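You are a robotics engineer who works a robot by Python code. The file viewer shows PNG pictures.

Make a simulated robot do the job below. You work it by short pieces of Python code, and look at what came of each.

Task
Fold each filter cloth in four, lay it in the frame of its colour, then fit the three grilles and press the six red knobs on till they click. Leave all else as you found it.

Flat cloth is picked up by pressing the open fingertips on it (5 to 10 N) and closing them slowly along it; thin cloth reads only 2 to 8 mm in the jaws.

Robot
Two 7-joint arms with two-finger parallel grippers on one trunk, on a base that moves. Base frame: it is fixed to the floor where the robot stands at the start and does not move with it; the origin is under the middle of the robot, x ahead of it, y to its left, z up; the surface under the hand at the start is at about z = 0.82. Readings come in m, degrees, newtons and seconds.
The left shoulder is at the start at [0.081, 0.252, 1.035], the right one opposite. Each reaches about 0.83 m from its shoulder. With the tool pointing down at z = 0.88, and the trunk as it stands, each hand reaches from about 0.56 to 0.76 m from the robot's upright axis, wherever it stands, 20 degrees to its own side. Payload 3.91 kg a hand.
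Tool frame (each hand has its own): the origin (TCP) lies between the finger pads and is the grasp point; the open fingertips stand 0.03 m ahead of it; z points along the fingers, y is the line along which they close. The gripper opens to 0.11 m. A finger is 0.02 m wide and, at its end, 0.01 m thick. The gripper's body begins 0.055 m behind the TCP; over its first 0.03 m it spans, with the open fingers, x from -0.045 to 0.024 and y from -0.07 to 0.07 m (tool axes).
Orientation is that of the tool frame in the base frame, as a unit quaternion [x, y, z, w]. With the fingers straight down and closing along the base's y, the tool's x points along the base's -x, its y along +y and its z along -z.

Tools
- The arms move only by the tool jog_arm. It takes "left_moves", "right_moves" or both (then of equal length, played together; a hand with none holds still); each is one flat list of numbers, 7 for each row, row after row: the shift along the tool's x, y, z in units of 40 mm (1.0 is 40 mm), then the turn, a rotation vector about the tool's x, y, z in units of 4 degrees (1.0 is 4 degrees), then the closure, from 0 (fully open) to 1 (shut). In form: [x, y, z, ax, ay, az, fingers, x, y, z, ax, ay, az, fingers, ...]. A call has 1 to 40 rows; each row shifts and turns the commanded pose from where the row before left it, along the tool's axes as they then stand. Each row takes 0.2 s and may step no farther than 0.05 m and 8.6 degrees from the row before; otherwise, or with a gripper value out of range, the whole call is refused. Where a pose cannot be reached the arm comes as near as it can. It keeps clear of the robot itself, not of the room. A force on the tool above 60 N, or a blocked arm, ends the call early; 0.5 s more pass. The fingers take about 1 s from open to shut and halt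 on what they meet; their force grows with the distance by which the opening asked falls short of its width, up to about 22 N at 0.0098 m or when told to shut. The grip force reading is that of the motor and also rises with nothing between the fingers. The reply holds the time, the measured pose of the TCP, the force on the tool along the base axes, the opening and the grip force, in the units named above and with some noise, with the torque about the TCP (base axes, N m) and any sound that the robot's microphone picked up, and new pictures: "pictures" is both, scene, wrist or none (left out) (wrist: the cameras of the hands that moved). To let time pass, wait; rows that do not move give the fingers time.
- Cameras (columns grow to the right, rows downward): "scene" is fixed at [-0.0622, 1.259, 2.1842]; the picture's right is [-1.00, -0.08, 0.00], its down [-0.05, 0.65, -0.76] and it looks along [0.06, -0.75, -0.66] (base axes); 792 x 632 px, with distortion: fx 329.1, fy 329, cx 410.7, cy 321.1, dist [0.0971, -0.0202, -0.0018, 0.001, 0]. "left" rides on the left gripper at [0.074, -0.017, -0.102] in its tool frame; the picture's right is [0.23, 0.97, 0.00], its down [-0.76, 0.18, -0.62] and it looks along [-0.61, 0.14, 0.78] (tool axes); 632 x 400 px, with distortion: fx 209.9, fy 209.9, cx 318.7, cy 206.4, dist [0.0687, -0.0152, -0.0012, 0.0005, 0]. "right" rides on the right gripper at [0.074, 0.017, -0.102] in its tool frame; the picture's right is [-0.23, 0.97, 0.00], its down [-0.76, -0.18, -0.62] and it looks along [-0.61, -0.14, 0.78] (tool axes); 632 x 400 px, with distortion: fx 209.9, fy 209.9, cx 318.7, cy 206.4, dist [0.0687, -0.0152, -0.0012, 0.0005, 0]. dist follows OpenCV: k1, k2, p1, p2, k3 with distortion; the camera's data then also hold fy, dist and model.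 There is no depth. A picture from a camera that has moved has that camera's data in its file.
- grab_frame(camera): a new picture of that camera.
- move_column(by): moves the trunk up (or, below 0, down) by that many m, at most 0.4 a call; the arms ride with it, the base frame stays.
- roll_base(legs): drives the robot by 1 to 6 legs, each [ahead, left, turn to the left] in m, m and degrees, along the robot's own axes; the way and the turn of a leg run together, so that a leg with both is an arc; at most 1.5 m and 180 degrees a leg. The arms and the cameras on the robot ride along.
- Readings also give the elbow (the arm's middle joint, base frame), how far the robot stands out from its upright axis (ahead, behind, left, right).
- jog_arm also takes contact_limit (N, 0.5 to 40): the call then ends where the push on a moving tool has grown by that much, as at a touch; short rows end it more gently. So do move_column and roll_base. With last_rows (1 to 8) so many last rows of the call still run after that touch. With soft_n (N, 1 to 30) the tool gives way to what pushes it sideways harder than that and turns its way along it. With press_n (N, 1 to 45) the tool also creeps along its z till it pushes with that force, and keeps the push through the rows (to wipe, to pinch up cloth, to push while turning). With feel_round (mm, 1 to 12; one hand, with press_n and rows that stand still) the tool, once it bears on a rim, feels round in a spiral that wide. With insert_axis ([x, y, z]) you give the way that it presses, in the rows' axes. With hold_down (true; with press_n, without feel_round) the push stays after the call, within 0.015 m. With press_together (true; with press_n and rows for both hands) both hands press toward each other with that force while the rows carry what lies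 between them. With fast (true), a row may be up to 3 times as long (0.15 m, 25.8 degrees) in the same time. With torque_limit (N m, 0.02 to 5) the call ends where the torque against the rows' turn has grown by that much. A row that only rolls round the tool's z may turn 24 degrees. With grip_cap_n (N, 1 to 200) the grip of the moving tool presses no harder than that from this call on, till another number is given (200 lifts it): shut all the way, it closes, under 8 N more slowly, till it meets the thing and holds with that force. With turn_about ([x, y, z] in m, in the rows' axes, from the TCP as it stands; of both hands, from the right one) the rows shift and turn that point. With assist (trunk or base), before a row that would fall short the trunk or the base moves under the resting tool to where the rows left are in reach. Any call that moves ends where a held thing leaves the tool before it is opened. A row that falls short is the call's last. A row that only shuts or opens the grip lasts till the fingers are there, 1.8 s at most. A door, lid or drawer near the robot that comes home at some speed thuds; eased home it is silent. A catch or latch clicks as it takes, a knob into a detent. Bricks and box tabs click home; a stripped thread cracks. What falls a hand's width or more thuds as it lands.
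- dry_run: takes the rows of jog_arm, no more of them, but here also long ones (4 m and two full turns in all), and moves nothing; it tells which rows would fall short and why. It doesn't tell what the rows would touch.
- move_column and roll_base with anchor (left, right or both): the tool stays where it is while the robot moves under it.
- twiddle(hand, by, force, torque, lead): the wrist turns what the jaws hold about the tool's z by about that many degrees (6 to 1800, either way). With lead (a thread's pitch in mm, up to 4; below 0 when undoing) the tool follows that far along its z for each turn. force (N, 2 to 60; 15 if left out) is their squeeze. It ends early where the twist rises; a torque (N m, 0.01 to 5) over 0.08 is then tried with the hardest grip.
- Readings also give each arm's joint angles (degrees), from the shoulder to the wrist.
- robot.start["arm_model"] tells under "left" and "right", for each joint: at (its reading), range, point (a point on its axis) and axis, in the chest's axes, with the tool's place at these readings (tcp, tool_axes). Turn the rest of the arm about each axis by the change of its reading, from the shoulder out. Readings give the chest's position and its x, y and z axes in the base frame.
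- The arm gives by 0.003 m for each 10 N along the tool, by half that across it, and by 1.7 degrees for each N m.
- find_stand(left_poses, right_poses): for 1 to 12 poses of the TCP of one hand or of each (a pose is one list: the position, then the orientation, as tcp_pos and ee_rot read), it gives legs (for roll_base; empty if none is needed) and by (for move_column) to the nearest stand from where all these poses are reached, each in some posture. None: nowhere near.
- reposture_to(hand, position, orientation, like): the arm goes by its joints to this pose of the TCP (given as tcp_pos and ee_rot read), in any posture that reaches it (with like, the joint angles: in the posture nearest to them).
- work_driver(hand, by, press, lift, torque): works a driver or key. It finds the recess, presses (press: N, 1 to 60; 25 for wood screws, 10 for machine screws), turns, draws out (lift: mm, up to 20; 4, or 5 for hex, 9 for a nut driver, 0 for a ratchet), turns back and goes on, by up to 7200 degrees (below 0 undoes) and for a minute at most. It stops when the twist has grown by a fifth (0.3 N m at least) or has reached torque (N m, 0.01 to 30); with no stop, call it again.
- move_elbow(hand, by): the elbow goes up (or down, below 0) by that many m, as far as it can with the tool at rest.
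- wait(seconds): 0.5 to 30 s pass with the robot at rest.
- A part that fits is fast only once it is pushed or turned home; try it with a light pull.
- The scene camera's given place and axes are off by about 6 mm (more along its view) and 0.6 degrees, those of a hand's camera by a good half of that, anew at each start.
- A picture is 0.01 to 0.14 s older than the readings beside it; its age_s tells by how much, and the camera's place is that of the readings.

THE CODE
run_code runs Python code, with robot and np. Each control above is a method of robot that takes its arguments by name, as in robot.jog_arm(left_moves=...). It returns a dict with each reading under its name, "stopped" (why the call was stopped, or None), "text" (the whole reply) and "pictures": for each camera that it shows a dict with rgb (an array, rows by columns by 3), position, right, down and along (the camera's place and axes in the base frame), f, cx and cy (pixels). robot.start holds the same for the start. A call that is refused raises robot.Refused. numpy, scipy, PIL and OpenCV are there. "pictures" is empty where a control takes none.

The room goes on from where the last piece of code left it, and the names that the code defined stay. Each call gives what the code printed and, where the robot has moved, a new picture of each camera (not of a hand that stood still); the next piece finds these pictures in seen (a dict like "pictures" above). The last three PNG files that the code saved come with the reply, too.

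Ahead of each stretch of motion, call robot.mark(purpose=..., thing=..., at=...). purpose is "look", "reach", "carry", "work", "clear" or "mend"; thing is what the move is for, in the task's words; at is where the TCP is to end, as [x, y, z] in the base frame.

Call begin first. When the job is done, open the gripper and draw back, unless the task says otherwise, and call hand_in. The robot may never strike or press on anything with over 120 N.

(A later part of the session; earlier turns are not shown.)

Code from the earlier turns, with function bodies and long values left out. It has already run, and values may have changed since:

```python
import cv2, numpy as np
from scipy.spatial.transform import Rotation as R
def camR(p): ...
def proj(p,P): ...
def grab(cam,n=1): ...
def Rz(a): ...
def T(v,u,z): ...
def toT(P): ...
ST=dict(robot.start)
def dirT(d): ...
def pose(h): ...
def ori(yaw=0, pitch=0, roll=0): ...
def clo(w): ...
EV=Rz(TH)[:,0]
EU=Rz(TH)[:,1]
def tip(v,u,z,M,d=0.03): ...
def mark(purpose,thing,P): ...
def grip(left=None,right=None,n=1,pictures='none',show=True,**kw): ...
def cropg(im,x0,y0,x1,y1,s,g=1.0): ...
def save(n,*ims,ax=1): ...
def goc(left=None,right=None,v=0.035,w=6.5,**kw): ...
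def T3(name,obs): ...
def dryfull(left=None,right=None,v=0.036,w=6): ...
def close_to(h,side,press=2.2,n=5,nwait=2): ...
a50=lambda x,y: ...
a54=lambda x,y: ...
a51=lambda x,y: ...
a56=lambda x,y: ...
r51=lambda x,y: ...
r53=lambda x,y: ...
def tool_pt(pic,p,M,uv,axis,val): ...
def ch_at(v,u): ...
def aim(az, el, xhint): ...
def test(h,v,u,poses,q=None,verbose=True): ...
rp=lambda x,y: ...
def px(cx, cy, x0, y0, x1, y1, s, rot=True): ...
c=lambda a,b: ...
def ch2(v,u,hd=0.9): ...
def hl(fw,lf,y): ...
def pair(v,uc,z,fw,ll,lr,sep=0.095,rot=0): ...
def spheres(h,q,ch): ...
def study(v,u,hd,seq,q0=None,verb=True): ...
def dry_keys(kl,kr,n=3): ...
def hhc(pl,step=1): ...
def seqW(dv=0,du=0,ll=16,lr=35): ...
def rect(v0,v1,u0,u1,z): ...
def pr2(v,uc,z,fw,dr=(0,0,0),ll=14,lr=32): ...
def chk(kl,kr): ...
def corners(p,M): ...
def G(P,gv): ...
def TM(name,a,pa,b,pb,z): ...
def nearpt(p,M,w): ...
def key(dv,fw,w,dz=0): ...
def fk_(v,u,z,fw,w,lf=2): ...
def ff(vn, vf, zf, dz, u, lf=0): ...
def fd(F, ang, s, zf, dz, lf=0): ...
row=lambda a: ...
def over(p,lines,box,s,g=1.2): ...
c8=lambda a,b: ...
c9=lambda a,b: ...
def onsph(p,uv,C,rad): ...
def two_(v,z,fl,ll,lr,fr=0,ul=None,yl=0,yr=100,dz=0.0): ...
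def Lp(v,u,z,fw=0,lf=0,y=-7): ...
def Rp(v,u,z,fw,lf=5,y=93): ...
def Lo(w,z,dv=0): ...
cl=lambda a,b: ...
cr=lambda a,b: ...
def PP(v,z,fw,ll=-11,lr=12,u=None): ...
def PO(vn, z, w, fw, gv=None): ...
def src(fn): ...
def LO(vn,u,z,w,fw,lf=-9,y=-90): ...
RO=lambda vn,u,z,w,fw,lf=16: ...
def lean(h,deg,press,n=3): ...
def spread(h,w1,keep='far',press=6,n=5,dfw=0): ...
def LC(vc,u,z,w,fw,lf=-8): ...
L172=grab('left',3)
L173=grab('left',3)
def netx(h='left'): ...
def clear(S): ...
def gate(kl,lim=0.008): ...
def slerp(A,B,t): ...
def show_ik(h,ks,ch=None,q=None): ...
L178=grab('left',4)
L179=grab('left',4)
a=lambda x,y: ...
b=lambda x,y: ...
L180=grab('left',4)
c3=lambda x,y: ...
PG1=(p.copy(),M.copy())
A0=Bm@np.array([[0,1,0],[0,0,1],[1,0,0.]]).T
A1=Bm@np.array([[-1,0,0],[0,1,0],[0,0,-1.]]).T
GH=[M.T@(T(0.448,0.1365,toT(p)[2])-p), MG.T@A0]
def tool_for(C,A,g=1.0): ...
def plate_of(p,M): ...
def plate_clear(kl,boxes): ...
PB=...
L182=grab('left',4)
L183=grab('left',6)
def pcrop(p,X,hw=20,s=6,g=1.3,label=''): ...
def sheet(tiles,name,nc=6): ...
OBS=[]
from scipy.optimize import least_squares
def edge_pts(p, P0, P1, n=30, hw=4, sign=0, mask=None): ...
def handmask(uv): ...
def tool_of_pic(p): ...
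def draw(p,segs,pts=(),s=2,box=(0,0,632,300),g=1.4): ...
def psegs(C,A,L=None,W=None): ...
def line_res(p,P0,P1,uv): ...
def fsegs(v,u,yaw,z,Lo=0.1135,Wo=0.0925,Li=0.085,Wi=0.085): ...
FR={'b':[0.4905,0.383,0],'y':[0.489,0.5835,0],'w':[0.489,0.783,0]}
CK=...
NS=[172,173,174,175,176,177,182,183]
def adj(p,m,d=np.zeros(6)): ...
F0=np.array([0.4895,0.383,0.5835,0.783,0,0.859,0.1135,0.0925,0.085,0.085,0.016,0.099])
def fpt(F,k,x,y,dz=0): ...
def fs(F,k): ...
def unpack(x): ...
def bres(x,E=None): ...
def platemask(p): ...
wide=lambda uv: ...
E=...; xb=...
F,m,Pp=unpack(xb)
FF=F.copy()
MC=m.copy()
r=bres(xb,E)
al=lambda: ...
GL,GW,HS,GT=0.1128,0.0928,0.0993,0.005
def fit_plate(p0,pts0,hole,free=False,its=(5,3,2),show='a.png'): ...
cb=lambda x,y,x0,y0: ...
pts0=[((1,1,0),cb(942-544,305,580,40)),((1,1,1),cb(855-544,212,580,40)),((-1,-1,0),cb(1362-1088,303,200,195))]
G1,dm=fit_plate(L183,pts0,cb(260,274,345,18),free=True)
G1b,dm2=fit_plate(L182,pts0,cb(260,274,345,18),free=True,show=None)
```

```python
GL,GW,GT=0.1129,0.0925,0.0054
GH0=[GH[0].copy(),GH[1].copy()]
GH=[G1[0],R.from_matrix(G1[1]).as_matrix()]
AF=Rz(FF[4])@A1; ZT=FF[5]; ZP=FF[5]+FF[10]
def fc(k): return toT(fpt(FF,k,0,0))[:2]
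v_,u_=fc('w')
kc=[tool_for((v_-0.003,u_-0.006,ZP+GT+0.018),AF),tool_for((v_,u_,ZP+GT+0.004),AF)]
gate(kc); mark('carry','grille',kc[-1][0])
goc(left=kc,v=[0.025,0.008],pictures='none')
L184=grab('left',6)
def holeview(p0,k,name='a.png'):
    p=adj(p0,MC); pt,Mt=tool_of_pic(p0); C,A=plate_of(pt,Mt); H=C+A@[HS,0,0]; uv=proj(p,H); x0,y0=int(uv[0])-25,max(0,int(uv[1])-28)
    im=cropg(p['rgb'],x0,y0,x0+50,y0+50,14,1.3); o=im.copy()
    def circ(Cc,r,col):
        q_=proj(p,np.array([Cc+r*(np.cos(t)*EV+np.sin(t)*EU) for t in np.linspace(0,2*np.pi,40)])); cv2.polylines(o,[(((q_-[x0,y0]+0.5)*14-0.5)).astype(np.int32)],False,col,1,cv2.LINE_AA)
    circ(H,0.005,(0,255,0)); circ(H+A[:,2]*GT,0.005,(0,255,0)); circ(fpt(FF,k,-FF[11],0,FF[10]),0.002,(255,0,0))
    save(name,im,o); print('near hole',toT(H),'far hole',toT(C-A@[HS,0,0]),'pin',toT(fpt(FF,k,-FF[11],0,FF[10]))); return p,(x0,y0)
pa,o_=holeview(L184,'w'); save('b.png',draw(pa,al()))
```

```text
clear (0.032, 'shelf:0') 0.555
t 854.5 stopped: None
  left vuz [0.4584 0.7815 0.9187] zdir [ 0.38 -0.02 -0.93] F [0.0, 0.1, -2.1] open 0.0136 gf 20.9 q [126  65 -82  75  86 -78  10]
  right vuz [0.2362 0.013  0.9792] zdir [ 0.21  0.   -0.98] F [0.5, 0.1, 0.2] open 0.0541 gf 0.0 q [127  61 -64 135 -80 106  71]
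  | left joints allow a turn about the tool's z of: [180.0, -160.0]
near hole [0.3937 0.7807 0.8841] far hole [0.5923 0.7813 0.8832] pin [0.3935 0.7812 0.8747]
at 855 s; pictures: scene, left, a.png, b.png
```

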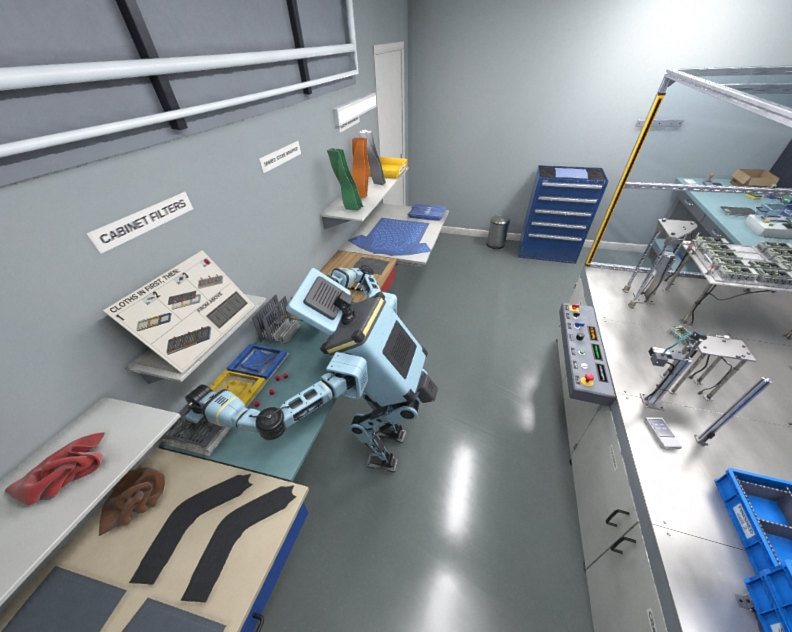

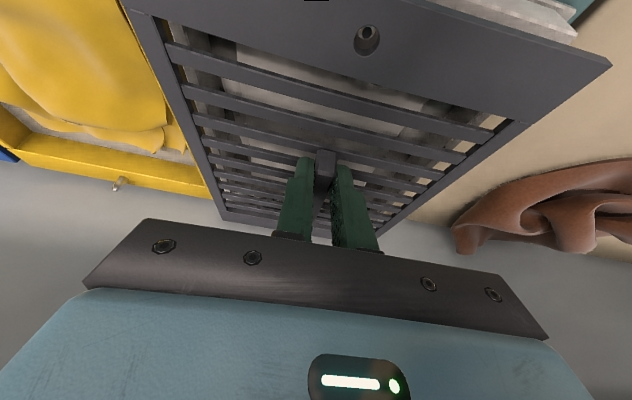

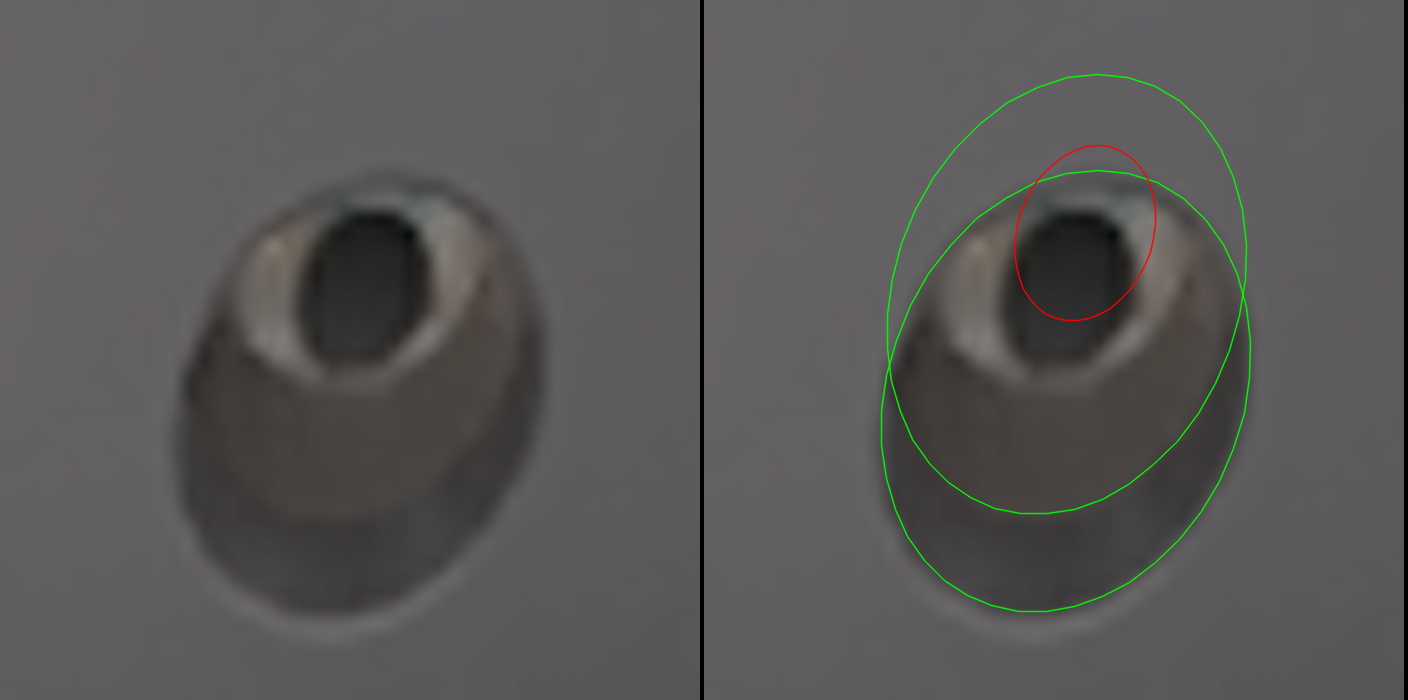

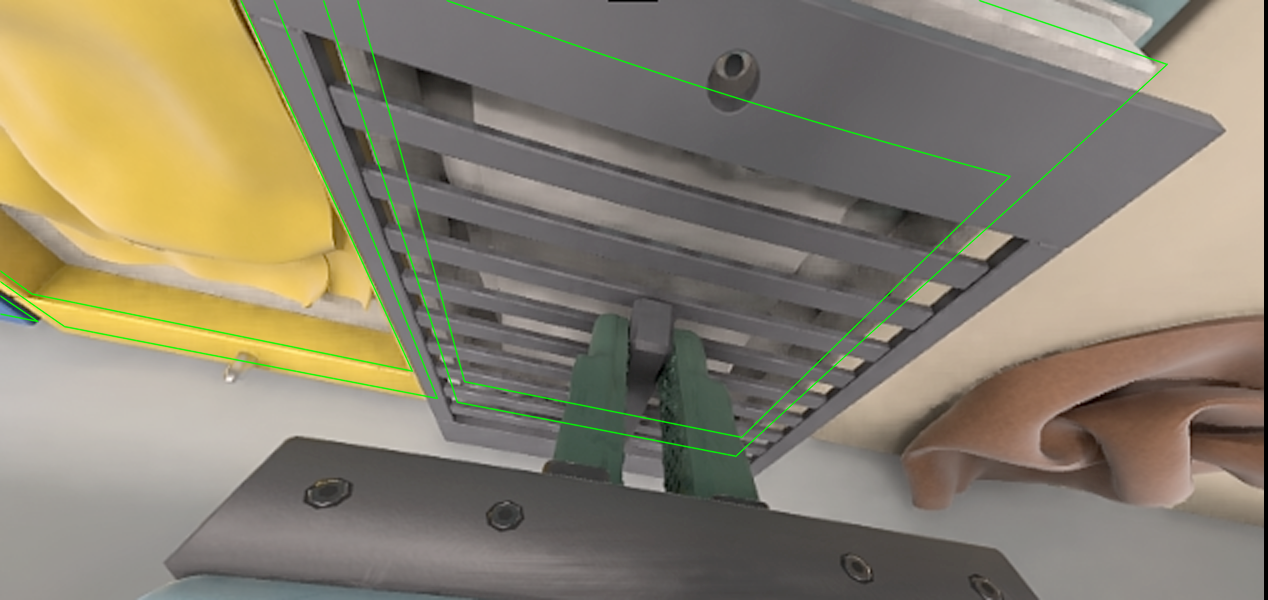

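```python
kc=[tool_for((v_+0.0009,u_,ZP+GT),AF),tool_for((v_+0.0009,u_,ZT+GT-0.0025),AF)]
mark('carry','grille',kc[-1][0])
goc(left=kc,v=0.004,contact_limit=4,pictures='none')
L185=grab('left',6); pa,o_=holeview(L185,'w'); save('b.png',draw(pa,al())); print(dirT(np.array(ST['left_ft_torque'])))
```

```text
t 856.7 stopped: stopped in row 8 (left hand): the force on the tool changed by as much as was asked; the commanded pose now lies on the row's line, as far along as the tool got
  left vuz [0.459  0.7824 0.8993] zdir [ 0.38 -0.02 -0.92] F [0.5, -0.3, 0.5] open 0.0136 gf 20.9 q [123  65 -82  75  85 -75   9]
  right vuz [0.236  0.0129 0.9792] zdir [ 0.21  0.   -0.98] F [0.6, -0.1, 0.3] open 0.0541 gf 0.1 q [127  61 -64 135 -80 106  71]
  | left joints allow a turn about the tool's z of: [180.0, -160.0]
  | stopped in row 8 (left hand): the force on the tool changed by as much as was asked; the commanded pose now lies on the row's line, as far along as the tool got
near hole [0.3947 0.7821 0.8644] far hole [0.5933 0.7812 0.865 ] pin [0.3935 0.7812 0.8747]
[-0.0343  0.1767  0.02  ]
at 857 s; pictures: scene, left, a.png, b.png
```

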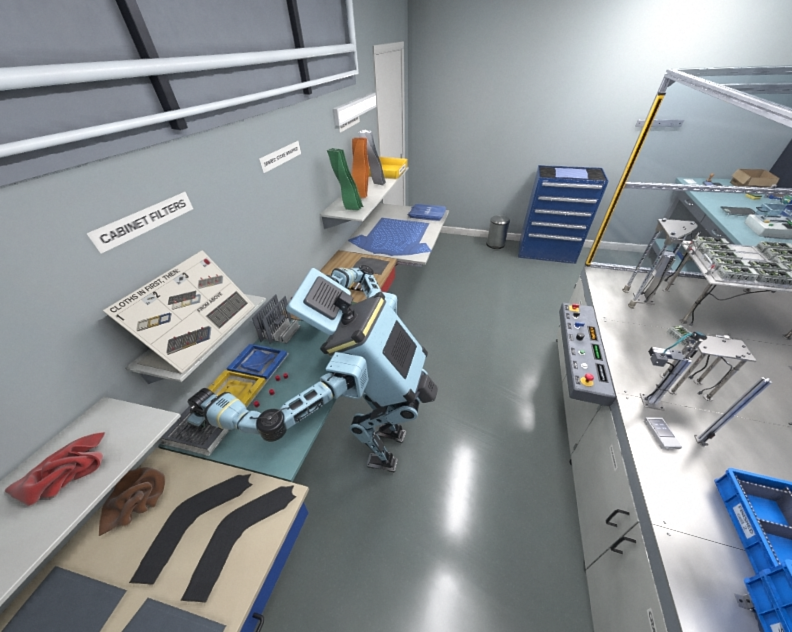

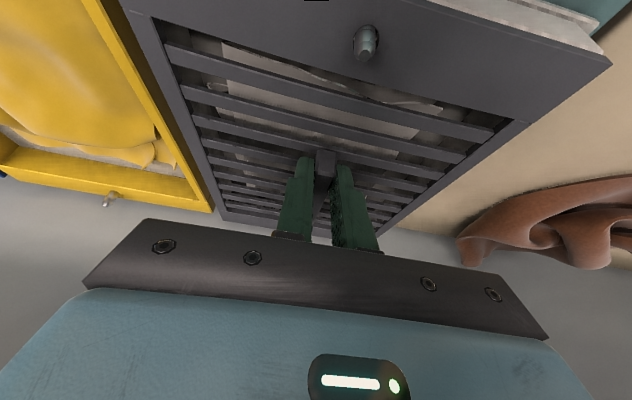

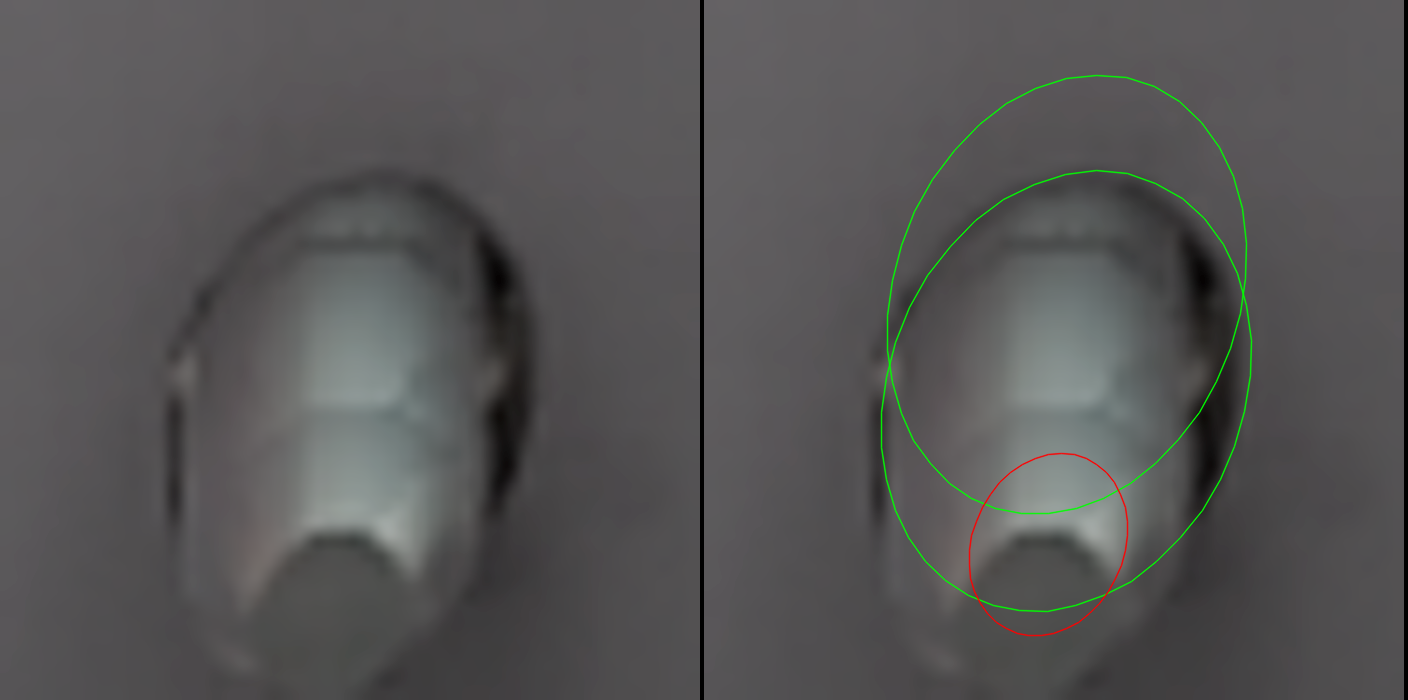

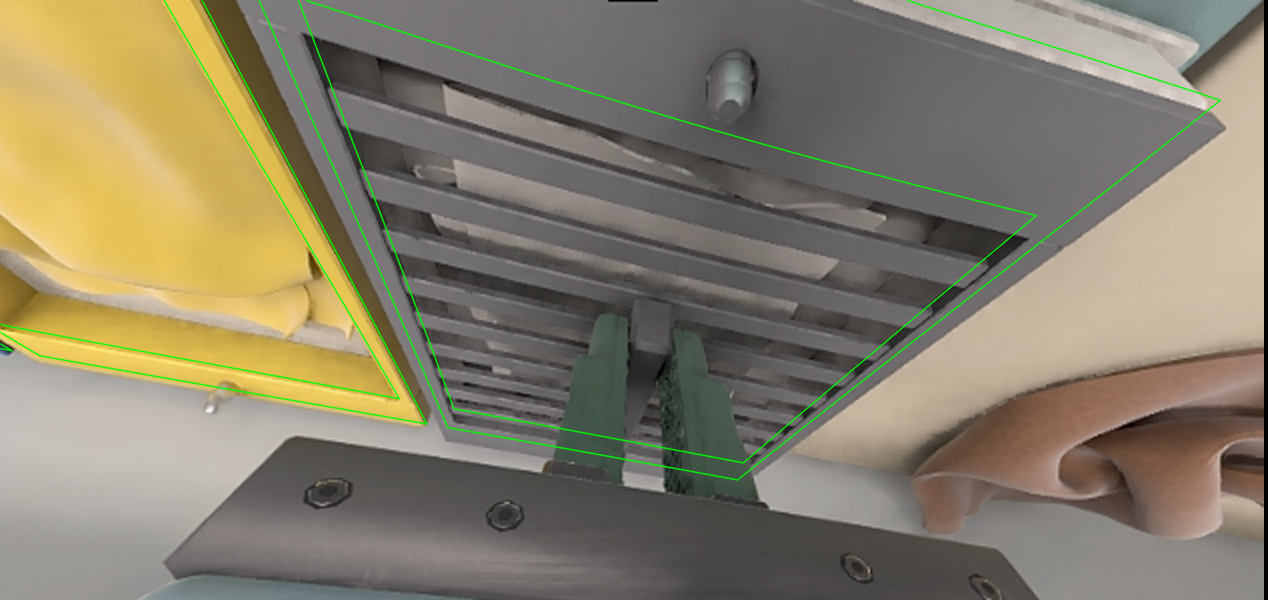

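```python
p,M=pose('left')
mark('clear','grille',T(0.42,0.70,0.96))
grip(left=clo(0.03),n=1,show=False)
Mx=ori(-12,22)
kl=[(p-0.025*M[:,2]+[0,0,0.004],M,clo(0.036)),(tip(0.43,0.70,0.93,Mx),Mx,clo(0.036))]
gate(kl); goc(left=kl,v=[0.018,0.035],pictures='none')
L186=grab('left',5); save('a.png',cropg(L186['rgb'],0,0,632,300,2,1.4))
```

```text
clear (0.03, 'shelf:0') 0.557
t 858.9 stopped: None
  left vuz [0.4192 0.7023 0.9573] zdir [ 0.36 -0.08 -0.93] F [0.1, -0.1, -0.1] open 0.0343 gf 0.0 q [129  67 -80  92  88 -84  12]
  right vuz [0.2361 0.013  0.9789] zdir [ 0.21  0.   -0.98] F [0.8, 0.1, 0.2] open 0.0541 gf 0.1 q [127  61 -64 135 -80 106  71]
  | left joints allow a turn about the tool's z of: [180.0, -160.0]
at 859 s; pictures: scene, left, a.png
```

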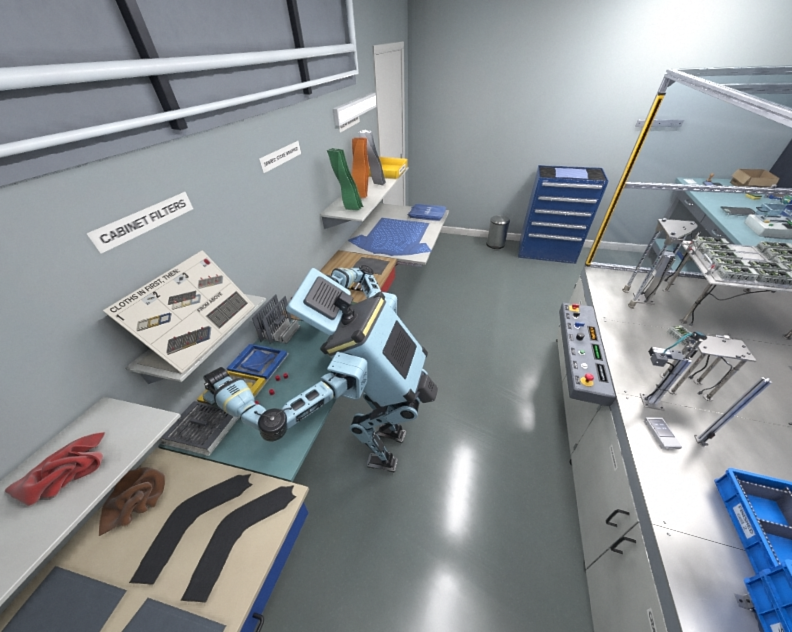

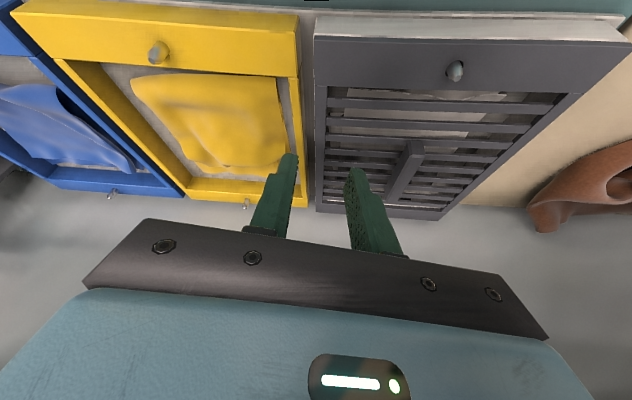

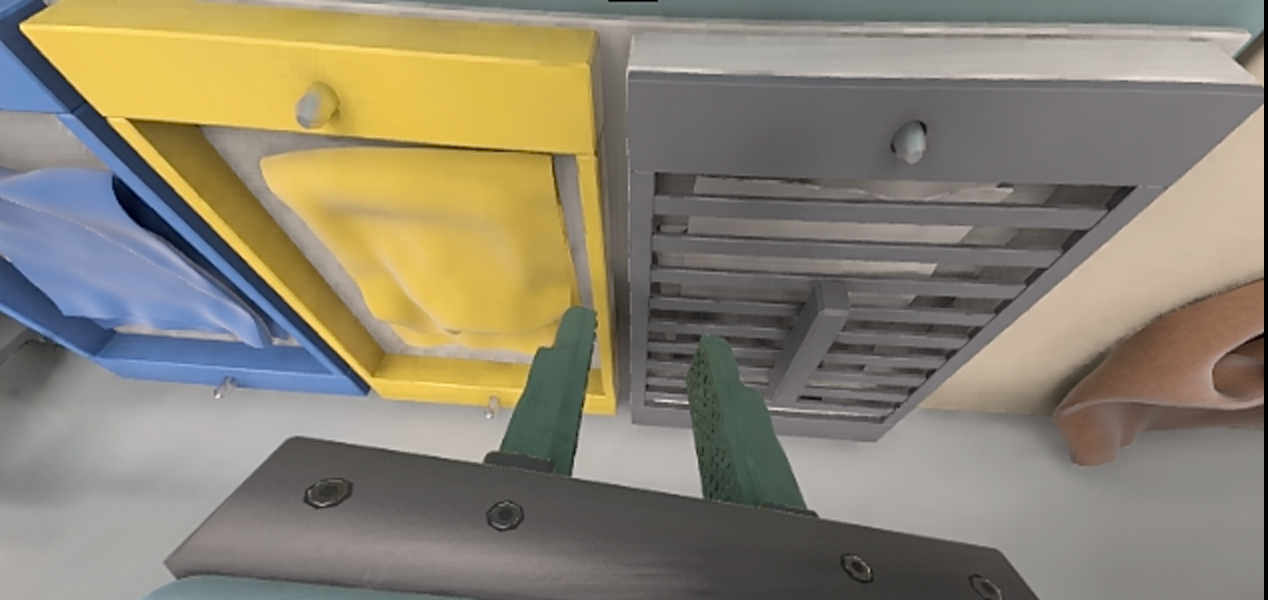

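```python
MG2=aim(-22,9,(0,1,0)); Mc=slerp(Mx,MG2,0.25); Md=slerp(Mx,MG2,0.75)
kl=[(tip(0.40,0.55,0.945,Mc),Mc,clo(0.036)),(tip(0.375,0.29,0.955,Md),Md,clo(0.036)),(tip(0.42,0.185,0.94,MG2),MG2,clo(0.034))]
gate(kl); show_ik('left',kl)
mark('reach','grille',kl[-1][0])
goc(left=kl[:1],v=0.042,w=7.5,pictures='none',show=False); L187=grab('left',4)
goc(left=kl[1:2],v=0.042,w=7.5,pictures='none',show=False); L188=grab('left',4)
goc(left=kl[2:],w=7.5,pictures='none'); L189=grab('left',5)
save('c.png',cropg(L187['rgb'],0,0,632,300,2,1.4)); save('a.png',cropg(L188['rgb'],0,0,632,300,2,1.4)); save('b.png',cropg(L189['rgb'],0,0,632,300,2,1.5))
```

```text
clear (0.035, 'shelf:0') 0.141
[131  63 -82 123  68 -80  28] 0.0 el [0.09 0.8  1.06] wr [0.27 0.55 1.12] (0.099, 'shelf:0')
[132  25 -97 132  25 -92  31] 0.0 el [0.23 0.63 1.07] wr [0.17 0.33 1.03] (0.106, 'bench:10')
[ 132   12 -108  115    6  -77   21] 0.0 el [0.25 0.56 1.07] wr [0.22 0.27 0.97] (0.063, 'bench:10')
t 864.4 stopped: None
  left vuz [0.3922 0.1952 0.9441] zdir [ 0.91 -0.37 -0.16] F [0.0, -0.1, -0.4] open 0.0343 gf 0.1 q [ 131   12 -108  115    5  -77   19]
  right vuz [0.2361 0.013  0.9793] zdir [ 0.21  0.   -0.98] F [0.5, 0.4, 0.2] open 0.0541 gf 0.1 q [127  61 -65 135 -81 106  71]
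  | left joints allow a turn about the tool's z of: [100.0, -230.0]
at 864 s; pictures: scene, left, c.png, a.png, b.png
```

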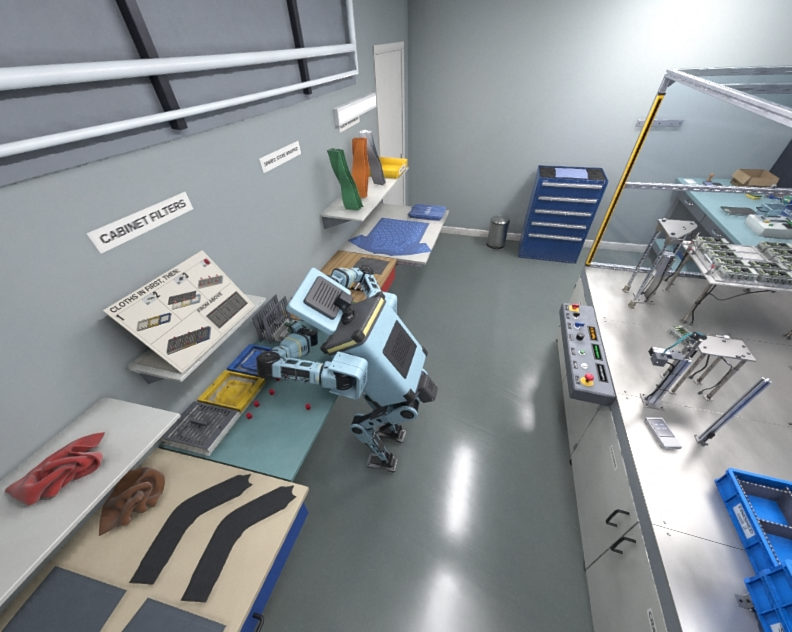

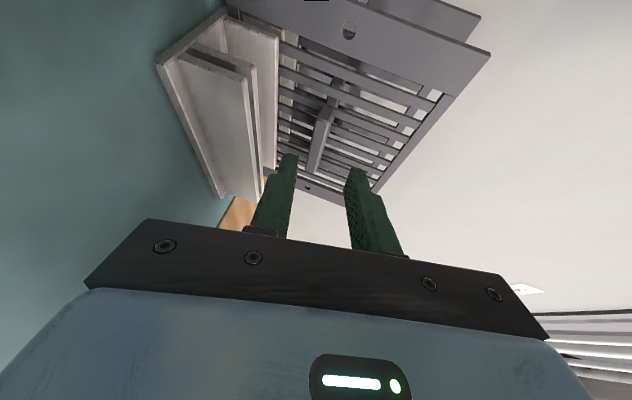

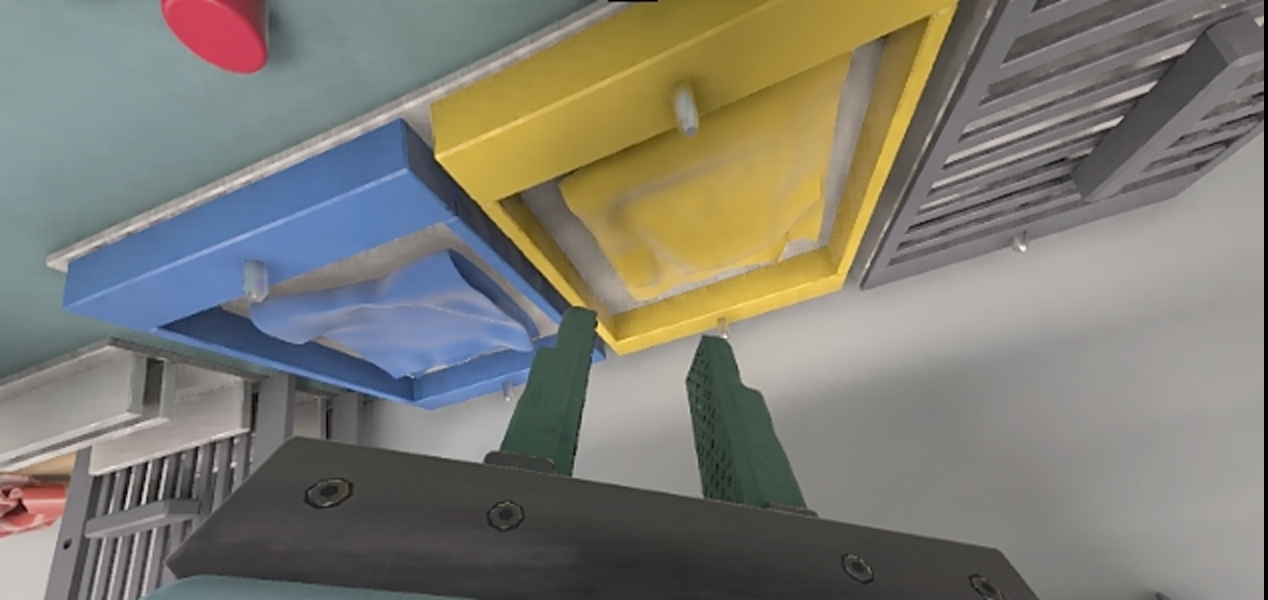

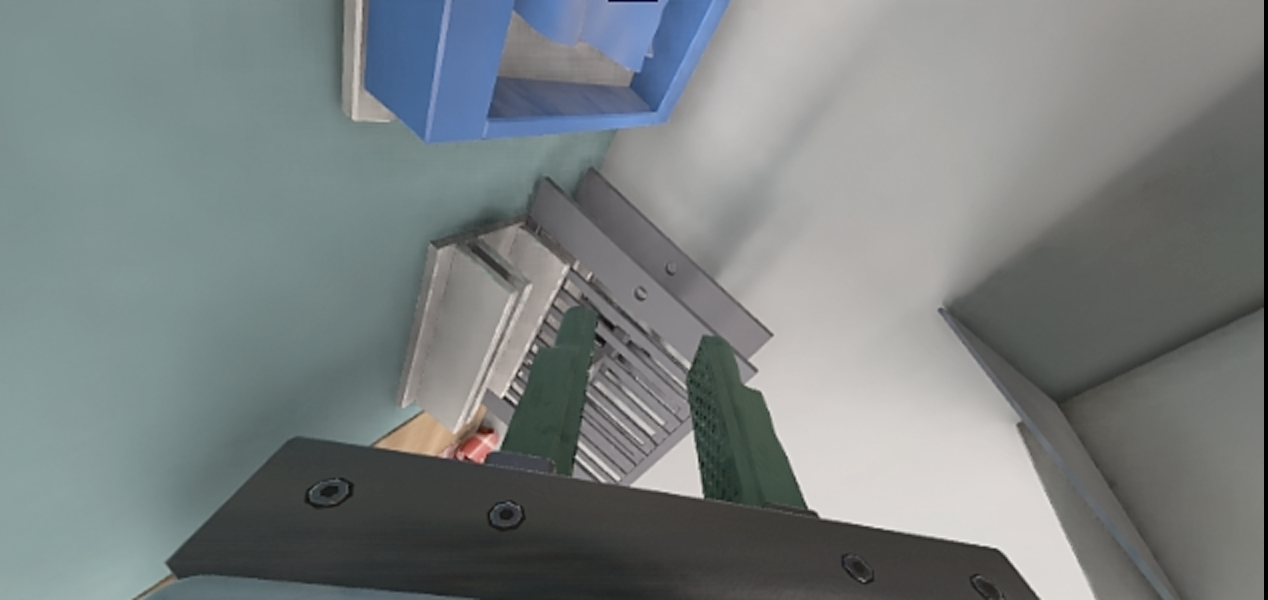

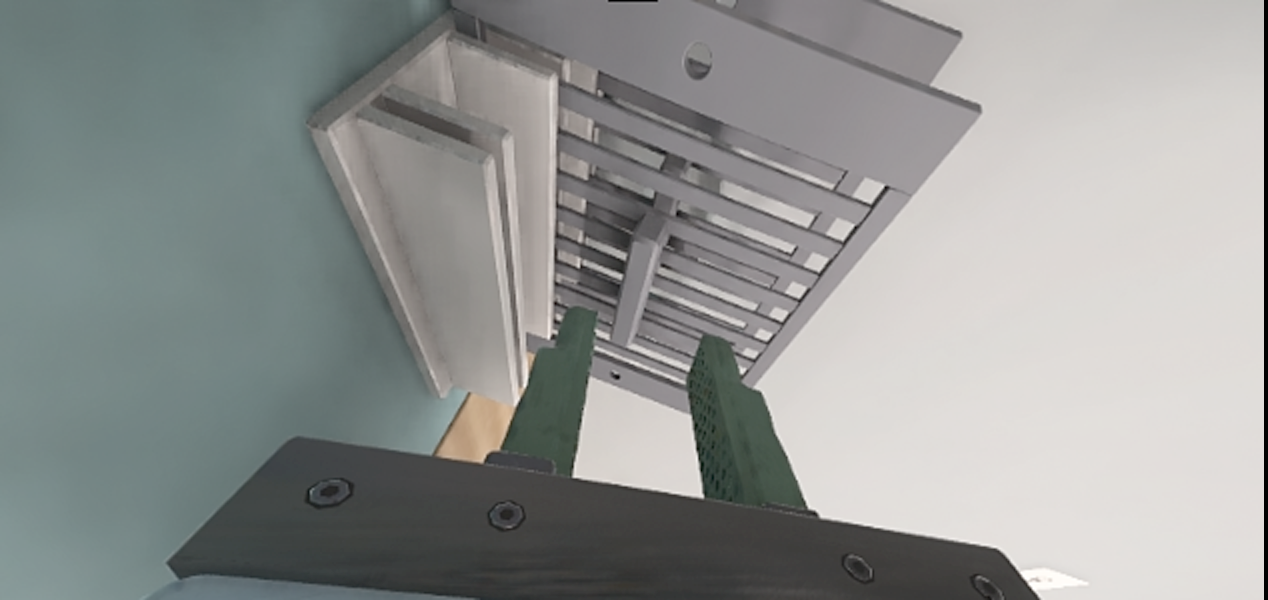

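```python
h2_=lambda x,y:(np.array([x,y])+0.5)/2-0.5
P8,P9,P7=adj(L188,MC),adj(L189,MC),adj(L187,MC); P78,P79,P80=adj(L178,MC),adj(L179,MC),adj(L180,MC)
T3('g2 near hole',[(P8,h2_(641,293)),(P9,h2_(698,60)),(P78,a(674,461))])
T3('g2 far hole',[(P7,h2_(67,544)),(P9,h2_(615,374))])
T3('g2 top corner',[(P8,h2_(754,374)),(P9,h2_(980,112)),(P78,a(1062,777))])
T3('g3 top corner',[(P8,h2_(770,338)),(P9,h2_(961,38)),(P78,a(1145,668))])
T3('g3 hole',[(P8,h2_(671,269)),(P78,a(796,401))])
T3('wall1 top left',[(P8,h2_(513,291)),(P9,h2_(486,164)),(P7,h2_(135,415))])
T3('wall1 top right',[(P8,h2_(452,430)),(P9,h2_(513,403))])
T3('wall3 top left',[(P8,h2_(568,265)),(P9,h2_(552,76)),(P7,h2_(245,430))])
T3('g1 near hole',[(P78,a(517,540)),(P79,b(544,57)),(P80,c3(700,112))]); T3('g1 far hole',[(P78,a(127,1013)),(P79,b(266,1136)),(P80,c3(513,688))])
T3('g1 corner',[(P78,a(950,922)),(P79,np.array([512.3,27.0])),(P80,np.array([616.,65]))])
T3('g1 rib',[(P78,a(285,772)),(P79,b(380,698)),(P80,c3(577,517))])
print(toT(PG1[0]+PG1[1]@GH[0]))
for el in(6,9,12):
    Mq=aim(-22,el,(0,1,0)); pq=tip(0.5025,0.153,0.925,Mq); cc=np.array([toT(pq+Mq@[x,-0.06,z]) for x in(-0.045,0.024) for z in(-0.055,-0.085)]); print(el,cc.round(3).tolist())
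```

```text
g2 near hole [0.5117 0.2302 0.9244] [[np.float64(-0.3), np.float64(0.1)], [np.float64(0.0), np.float64(0.5)], [np.float64(0.5), np.float64(-0.3)]]
g2 far hole [0.503  0.0444 0.9261] [[np.float64(0.2), np.float64(-0.2)], [np.float64(0.2), np.float64(0.2)]]
g2 top corner [0.5015 0.2453 1.0165] [[np.float64(0.3), np.float64(-0.2)], [np.float64(-0.1), np.float64(1.4)], [np.float64(-0.1), np.float64(-0.4)]]
g3 top corner [0.5595 0.2461 1.0167] [[np.float64(0.2), np.float64(-0.3)], [np.float64(0.2), np.float64(0.8)], [np.float64(-0.3), np.float64(-0.1)]]
g3 hole [0.5693 0.2313 0.9252] [[np.float64(-0.2), np.float64(-0.0)], [np.float64(0.2), np.float64(0.1)]]
wall1 top left [0.4492 0.2093 0.8713] [[np.float64(-0.0), np.float64(1.3)], [np.float64(0.3), np.float64(-1.8)], [np.float64(0.1), np.float64(-0.7)]]
wall1 top right [0.4494 0.0531 0.8697] [[np.float64(0.5), np.float64(0.3)], [np.float64(-0.8), np.float64(-0.2)]]
wall3 top left [0.5074 0.2117 0.8727] [[np.float64(-0.4), np.float64(0.3)], [np.float64(0.8), np.float64(-0.6)], [np.float64(0.1), np.float64(-0.2)]]
g1 near hole [0.4511 0.2295 0.9241] [[np.float64(0.0), np.float64(-0.2)], [np.float64(-0.2), np.float64(1.1)], [np.float64(0.6), np.float64(-0.9)]]
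g1 far hole [0.4484 0.0352 0.9249] [[np.float64(0.6), np.float64(-0.2)], [np.float64(0.0), np.float64(0.3)], [np.float64(-0.4), np.float64(0.5)]]
g1 corner [0.4429 0.2444 1.0163] [[np.float64(-0.1), np.float64(-0.2)], [np.float64(-0.2), np.float64(1.4)], [np.float64(1.0), np.float64(-1.6)]]
g1 rib [0.4286 0.1712 0.9225] [[np.float64(-0.1), np.float64(-0.6)], [np.float64(-0.1), np.float64(1.5)], [np.float64(1.0), np.float64(-0.9)]]
[0.4513 0.1306 0.9257]
6 [[0.401, 0.143, 0.876], [0.373, 0.154, 0.879], [0.426, 0.207, 0.873], [0.399, 0.218, 0.876]]
9 [[0.398, 0.143, 0.882], [0.371, 0.154, 0.887], [0.423, 0.207, 0.878], [0.396, 0.218, 0.882]]
12 [[0.396, 0.142, 0.888], [0.369, 0.153, 0.894], [0.421, 0.206, 0.882], [0.393, 0.217, 0.888]]
at 864 s; pictures: none, as the robot has not moved
```

```python
MG2=aim(-22,1,(0,1,0))
kl=[(tip(0.478,0.161,0.927,MG2),MG2,clo(0.031)),(tip(0.503,0.1525,0.9243,MG2),MG2,clo(0.028))]
mark('reach','grille',kl[-1][0])
goc(left=kl,v=[0.022,0.008],pictures='none')
L190=grab('left',4); save('b.png',cropg(L190['rgb'],130,0,560,280,3,1.7))
```

```text
t 866.2 stopped: None
  left vuz [0.4751 0.1644 0.9254] zdir [ 0.93 -0.37 -0.02] F [0.2, -0.3, -0.4] open 0.0286 gf 0.0 q [ 126    5 -112   93   -7  -66   24]
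  right vuz [0.2361 0.013  0.9793] zdir [ 0.21  0.   -0.98] F [0.6, 0.2, 0.3] open 0.0541 gf 0.1 q [127  61 -65 135 -81 106  71]
  | left joints allow a turn about the tool's z of: [80.0, -230.0]
at 866 s; pictures: scene, left, b.png
```

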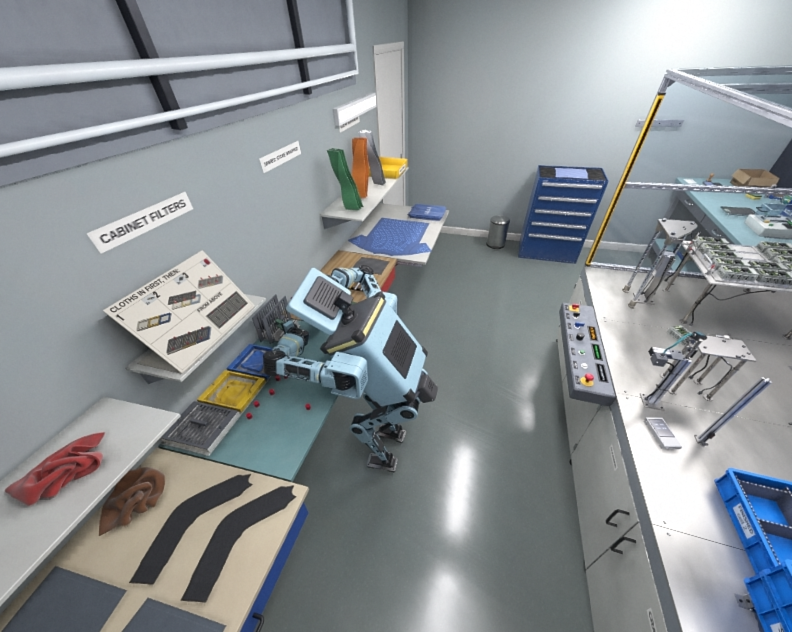

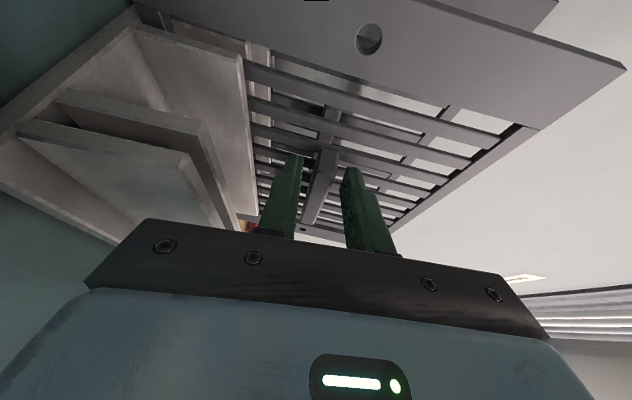

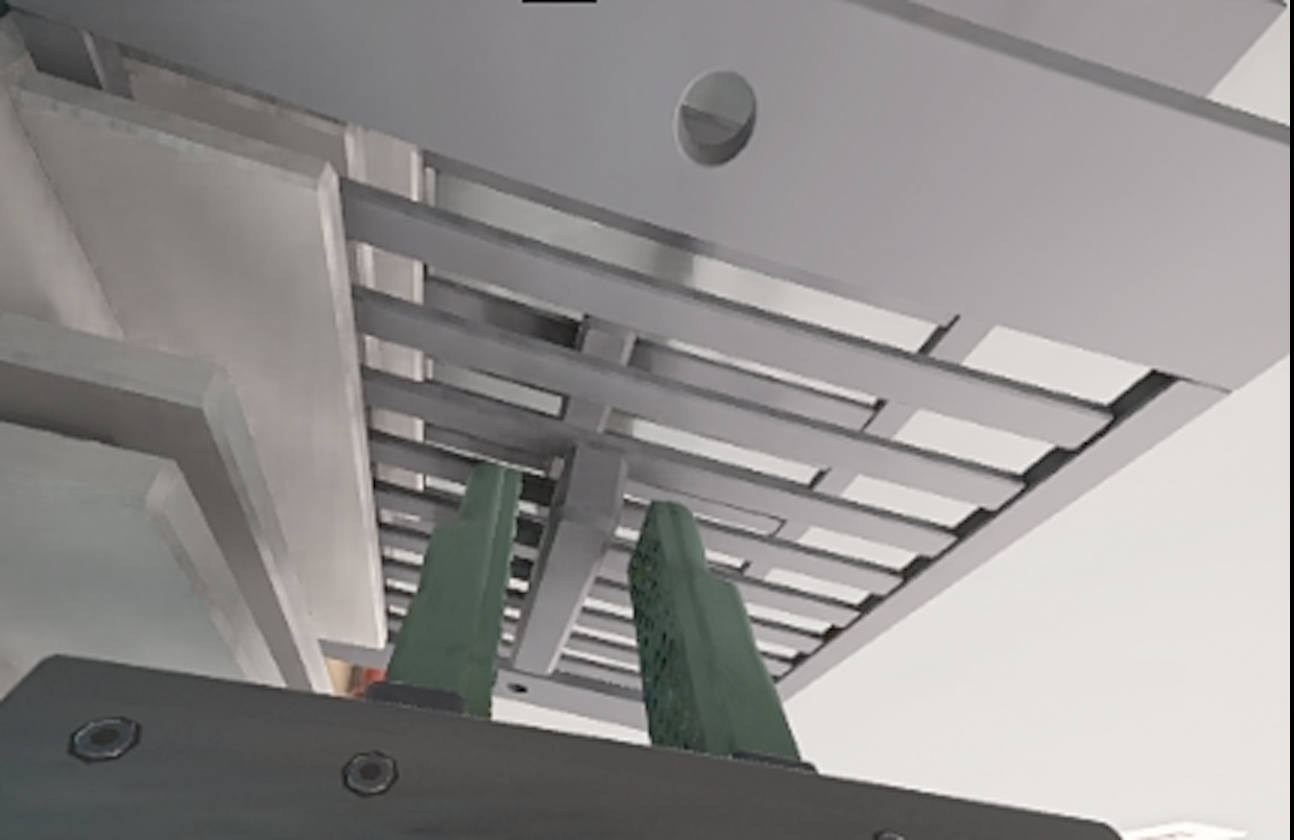

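```python
grip(left=1.0,n=3)
p,M=pose('left')
mark('carry','grille',T(0.458,0.582,0.90))
goc(left=[(p+[0,0,0.015],MG2,1.0),(p+[0,0,0.06],MG2,1.0)],v=[0.008,0.02],pictures='none')
L191=grab('left',4); save('b.png',cropg(L191['rgb'],0,0,632,280,2,1.7))
PB.update({'g23':([0.545,0.02,0.8],[0.6,0.25,1.02]),'rackw':([0.435,0.05,0.8],[0.6,0.225,0.875]),'frames':([0.378,0.288,0.8],[0.607,0.88,0.877])})
v_,u_=fc('y')
kc=[tool_for((0.42,0.165,1.0),slerp(A0,AF,0.08)),tool_for((0.38,0.33,1.0),slerp(A0,AF,0.55)),tool_for((0.43,0.50,0.945),slerp(A0,AF,0.95)),tool_for((v_-0.012,u_-0.012,0.905),AF)]
print(plate_clear(kc,PB),dryfull(left=kc))
```

```text
t 867.5 stopped: None
  left vuz [0.4758 0.1649 0.9257] zdir [ 0.93 -0.37 -0.01] F [2.3, -0.1, 1.5] open 0.0139 gf 20.5 q [ 126    5 -112   93   -8  -66   24]
  right vuz [0.2362 0.013  0.9792] zdir [ 0.21  0.   -0.98] F [0.4, 0.0, 0.2] open 0.0541 gf 0.0 q [127  61 -65 135 -81 106  71]
  | left joints allow a turn about the tool's z of: [80.0, -230.0]
t 869.2 stopped: None
  left vuz [0.4756 0.1636 0.9849] zdir [ 0.93 -0.37 -0.03] F [0.1, -0.7, -2.2] open 0.0136 gf 20.1 q [ 133    6 -108   96    1  -65   20]
  right vuz [0.2362 0.0129 0.9793] zdir [ 0.21  0.   -0.98] F [0.7, -0.1, 0.1] open 0.0541 gf 0.1 q [127  61 -64 135 -80 106  71]
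  | left joints allow a turn about the tool's z of: [90.0, -220.0]
(24, {'frames': (0.02, 4), 'g23': (0.045, 0), 'rackw': (0.019, 0), 'shelf': (0.1, 10), 'wall': (0.024, 23), 'bench': (0.043, 6), 'right': (0.136, 3), 'arm': (0.083, 13), 'links': (0.01, 0), 'q4': (97.628, 23), '-e': (-0.0, 23)}) (25, 'every row is in reach')
at 869 s; pictures: scene, left, b.png
```

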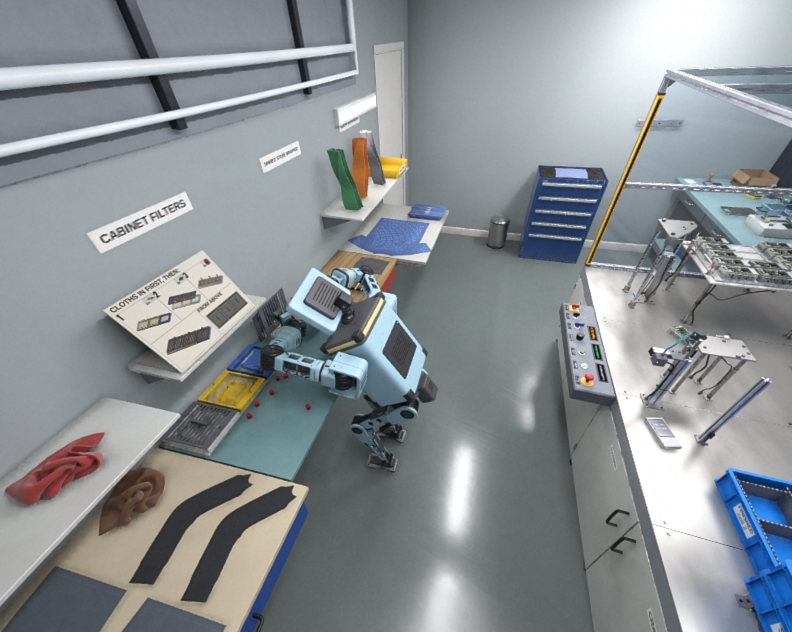

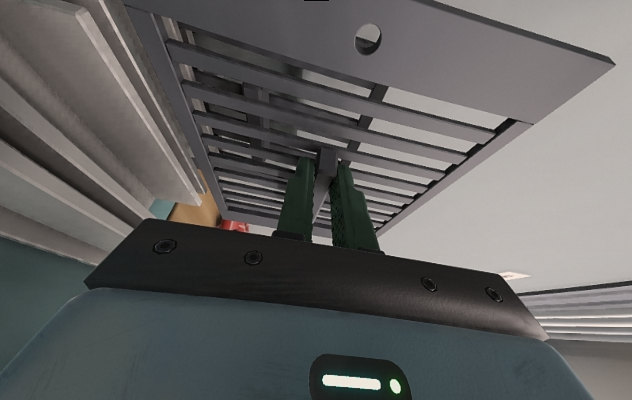

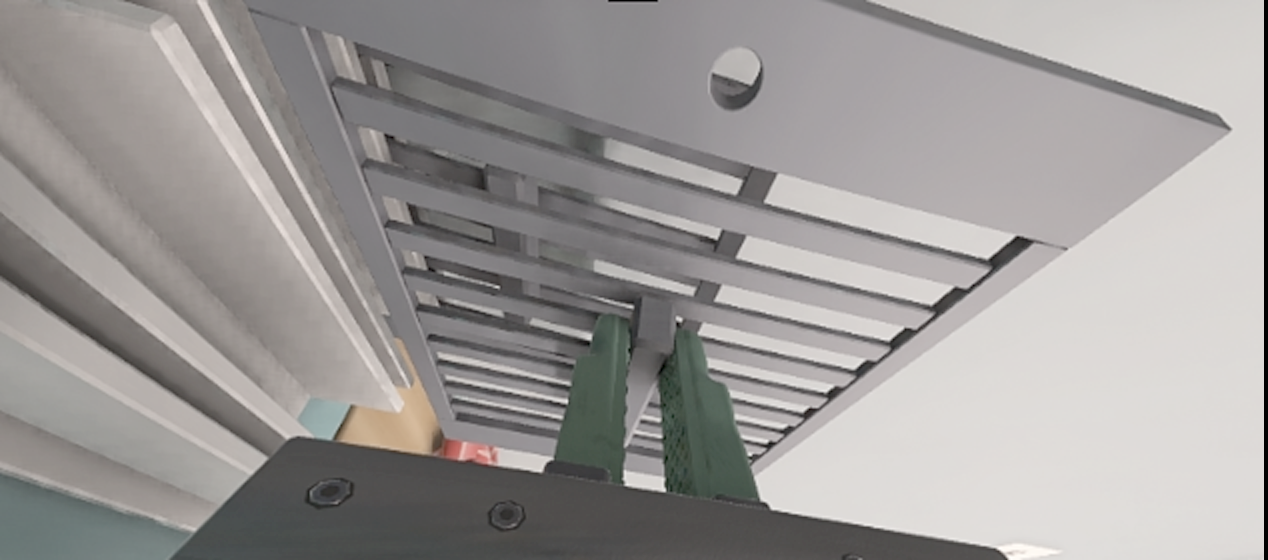

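```python
goc(left=kc,w=7,pictures='none')
L192=grab('left',6)
save('b.png',cropg(L192['rgb'],345,18,390,63,12,1.5),cropg(L192['rgb'],580,40,625,85,12,1.5),cropg(L192['rgb'],200,195,245,240,12,1.5))
save('a.png',draw(adj(L192,MC),al()))
```

```text
t 874.1 stopped: None
  left vuz [0.4469 0.5714 0.9379] zdir [ 0.38 -0.01 -0.92] F [0.1, -0.3, -1.6] open 0.0136 gf 19.8 q [124  52 -77  98  77 -86  44]
  right vuz [0.2362 0.013  0.9792] zdir [ 0.21  0.   -0.98] F [0.5, -0.2, 0.0] open 0.0541 gf 0.1 q [127  61 -65 135 -80 106  71]
  | left joints allow a turn about the tool's z of: [210.0, -130.0]
at 874 s; pictures: scene, left, b.png, a.png
```

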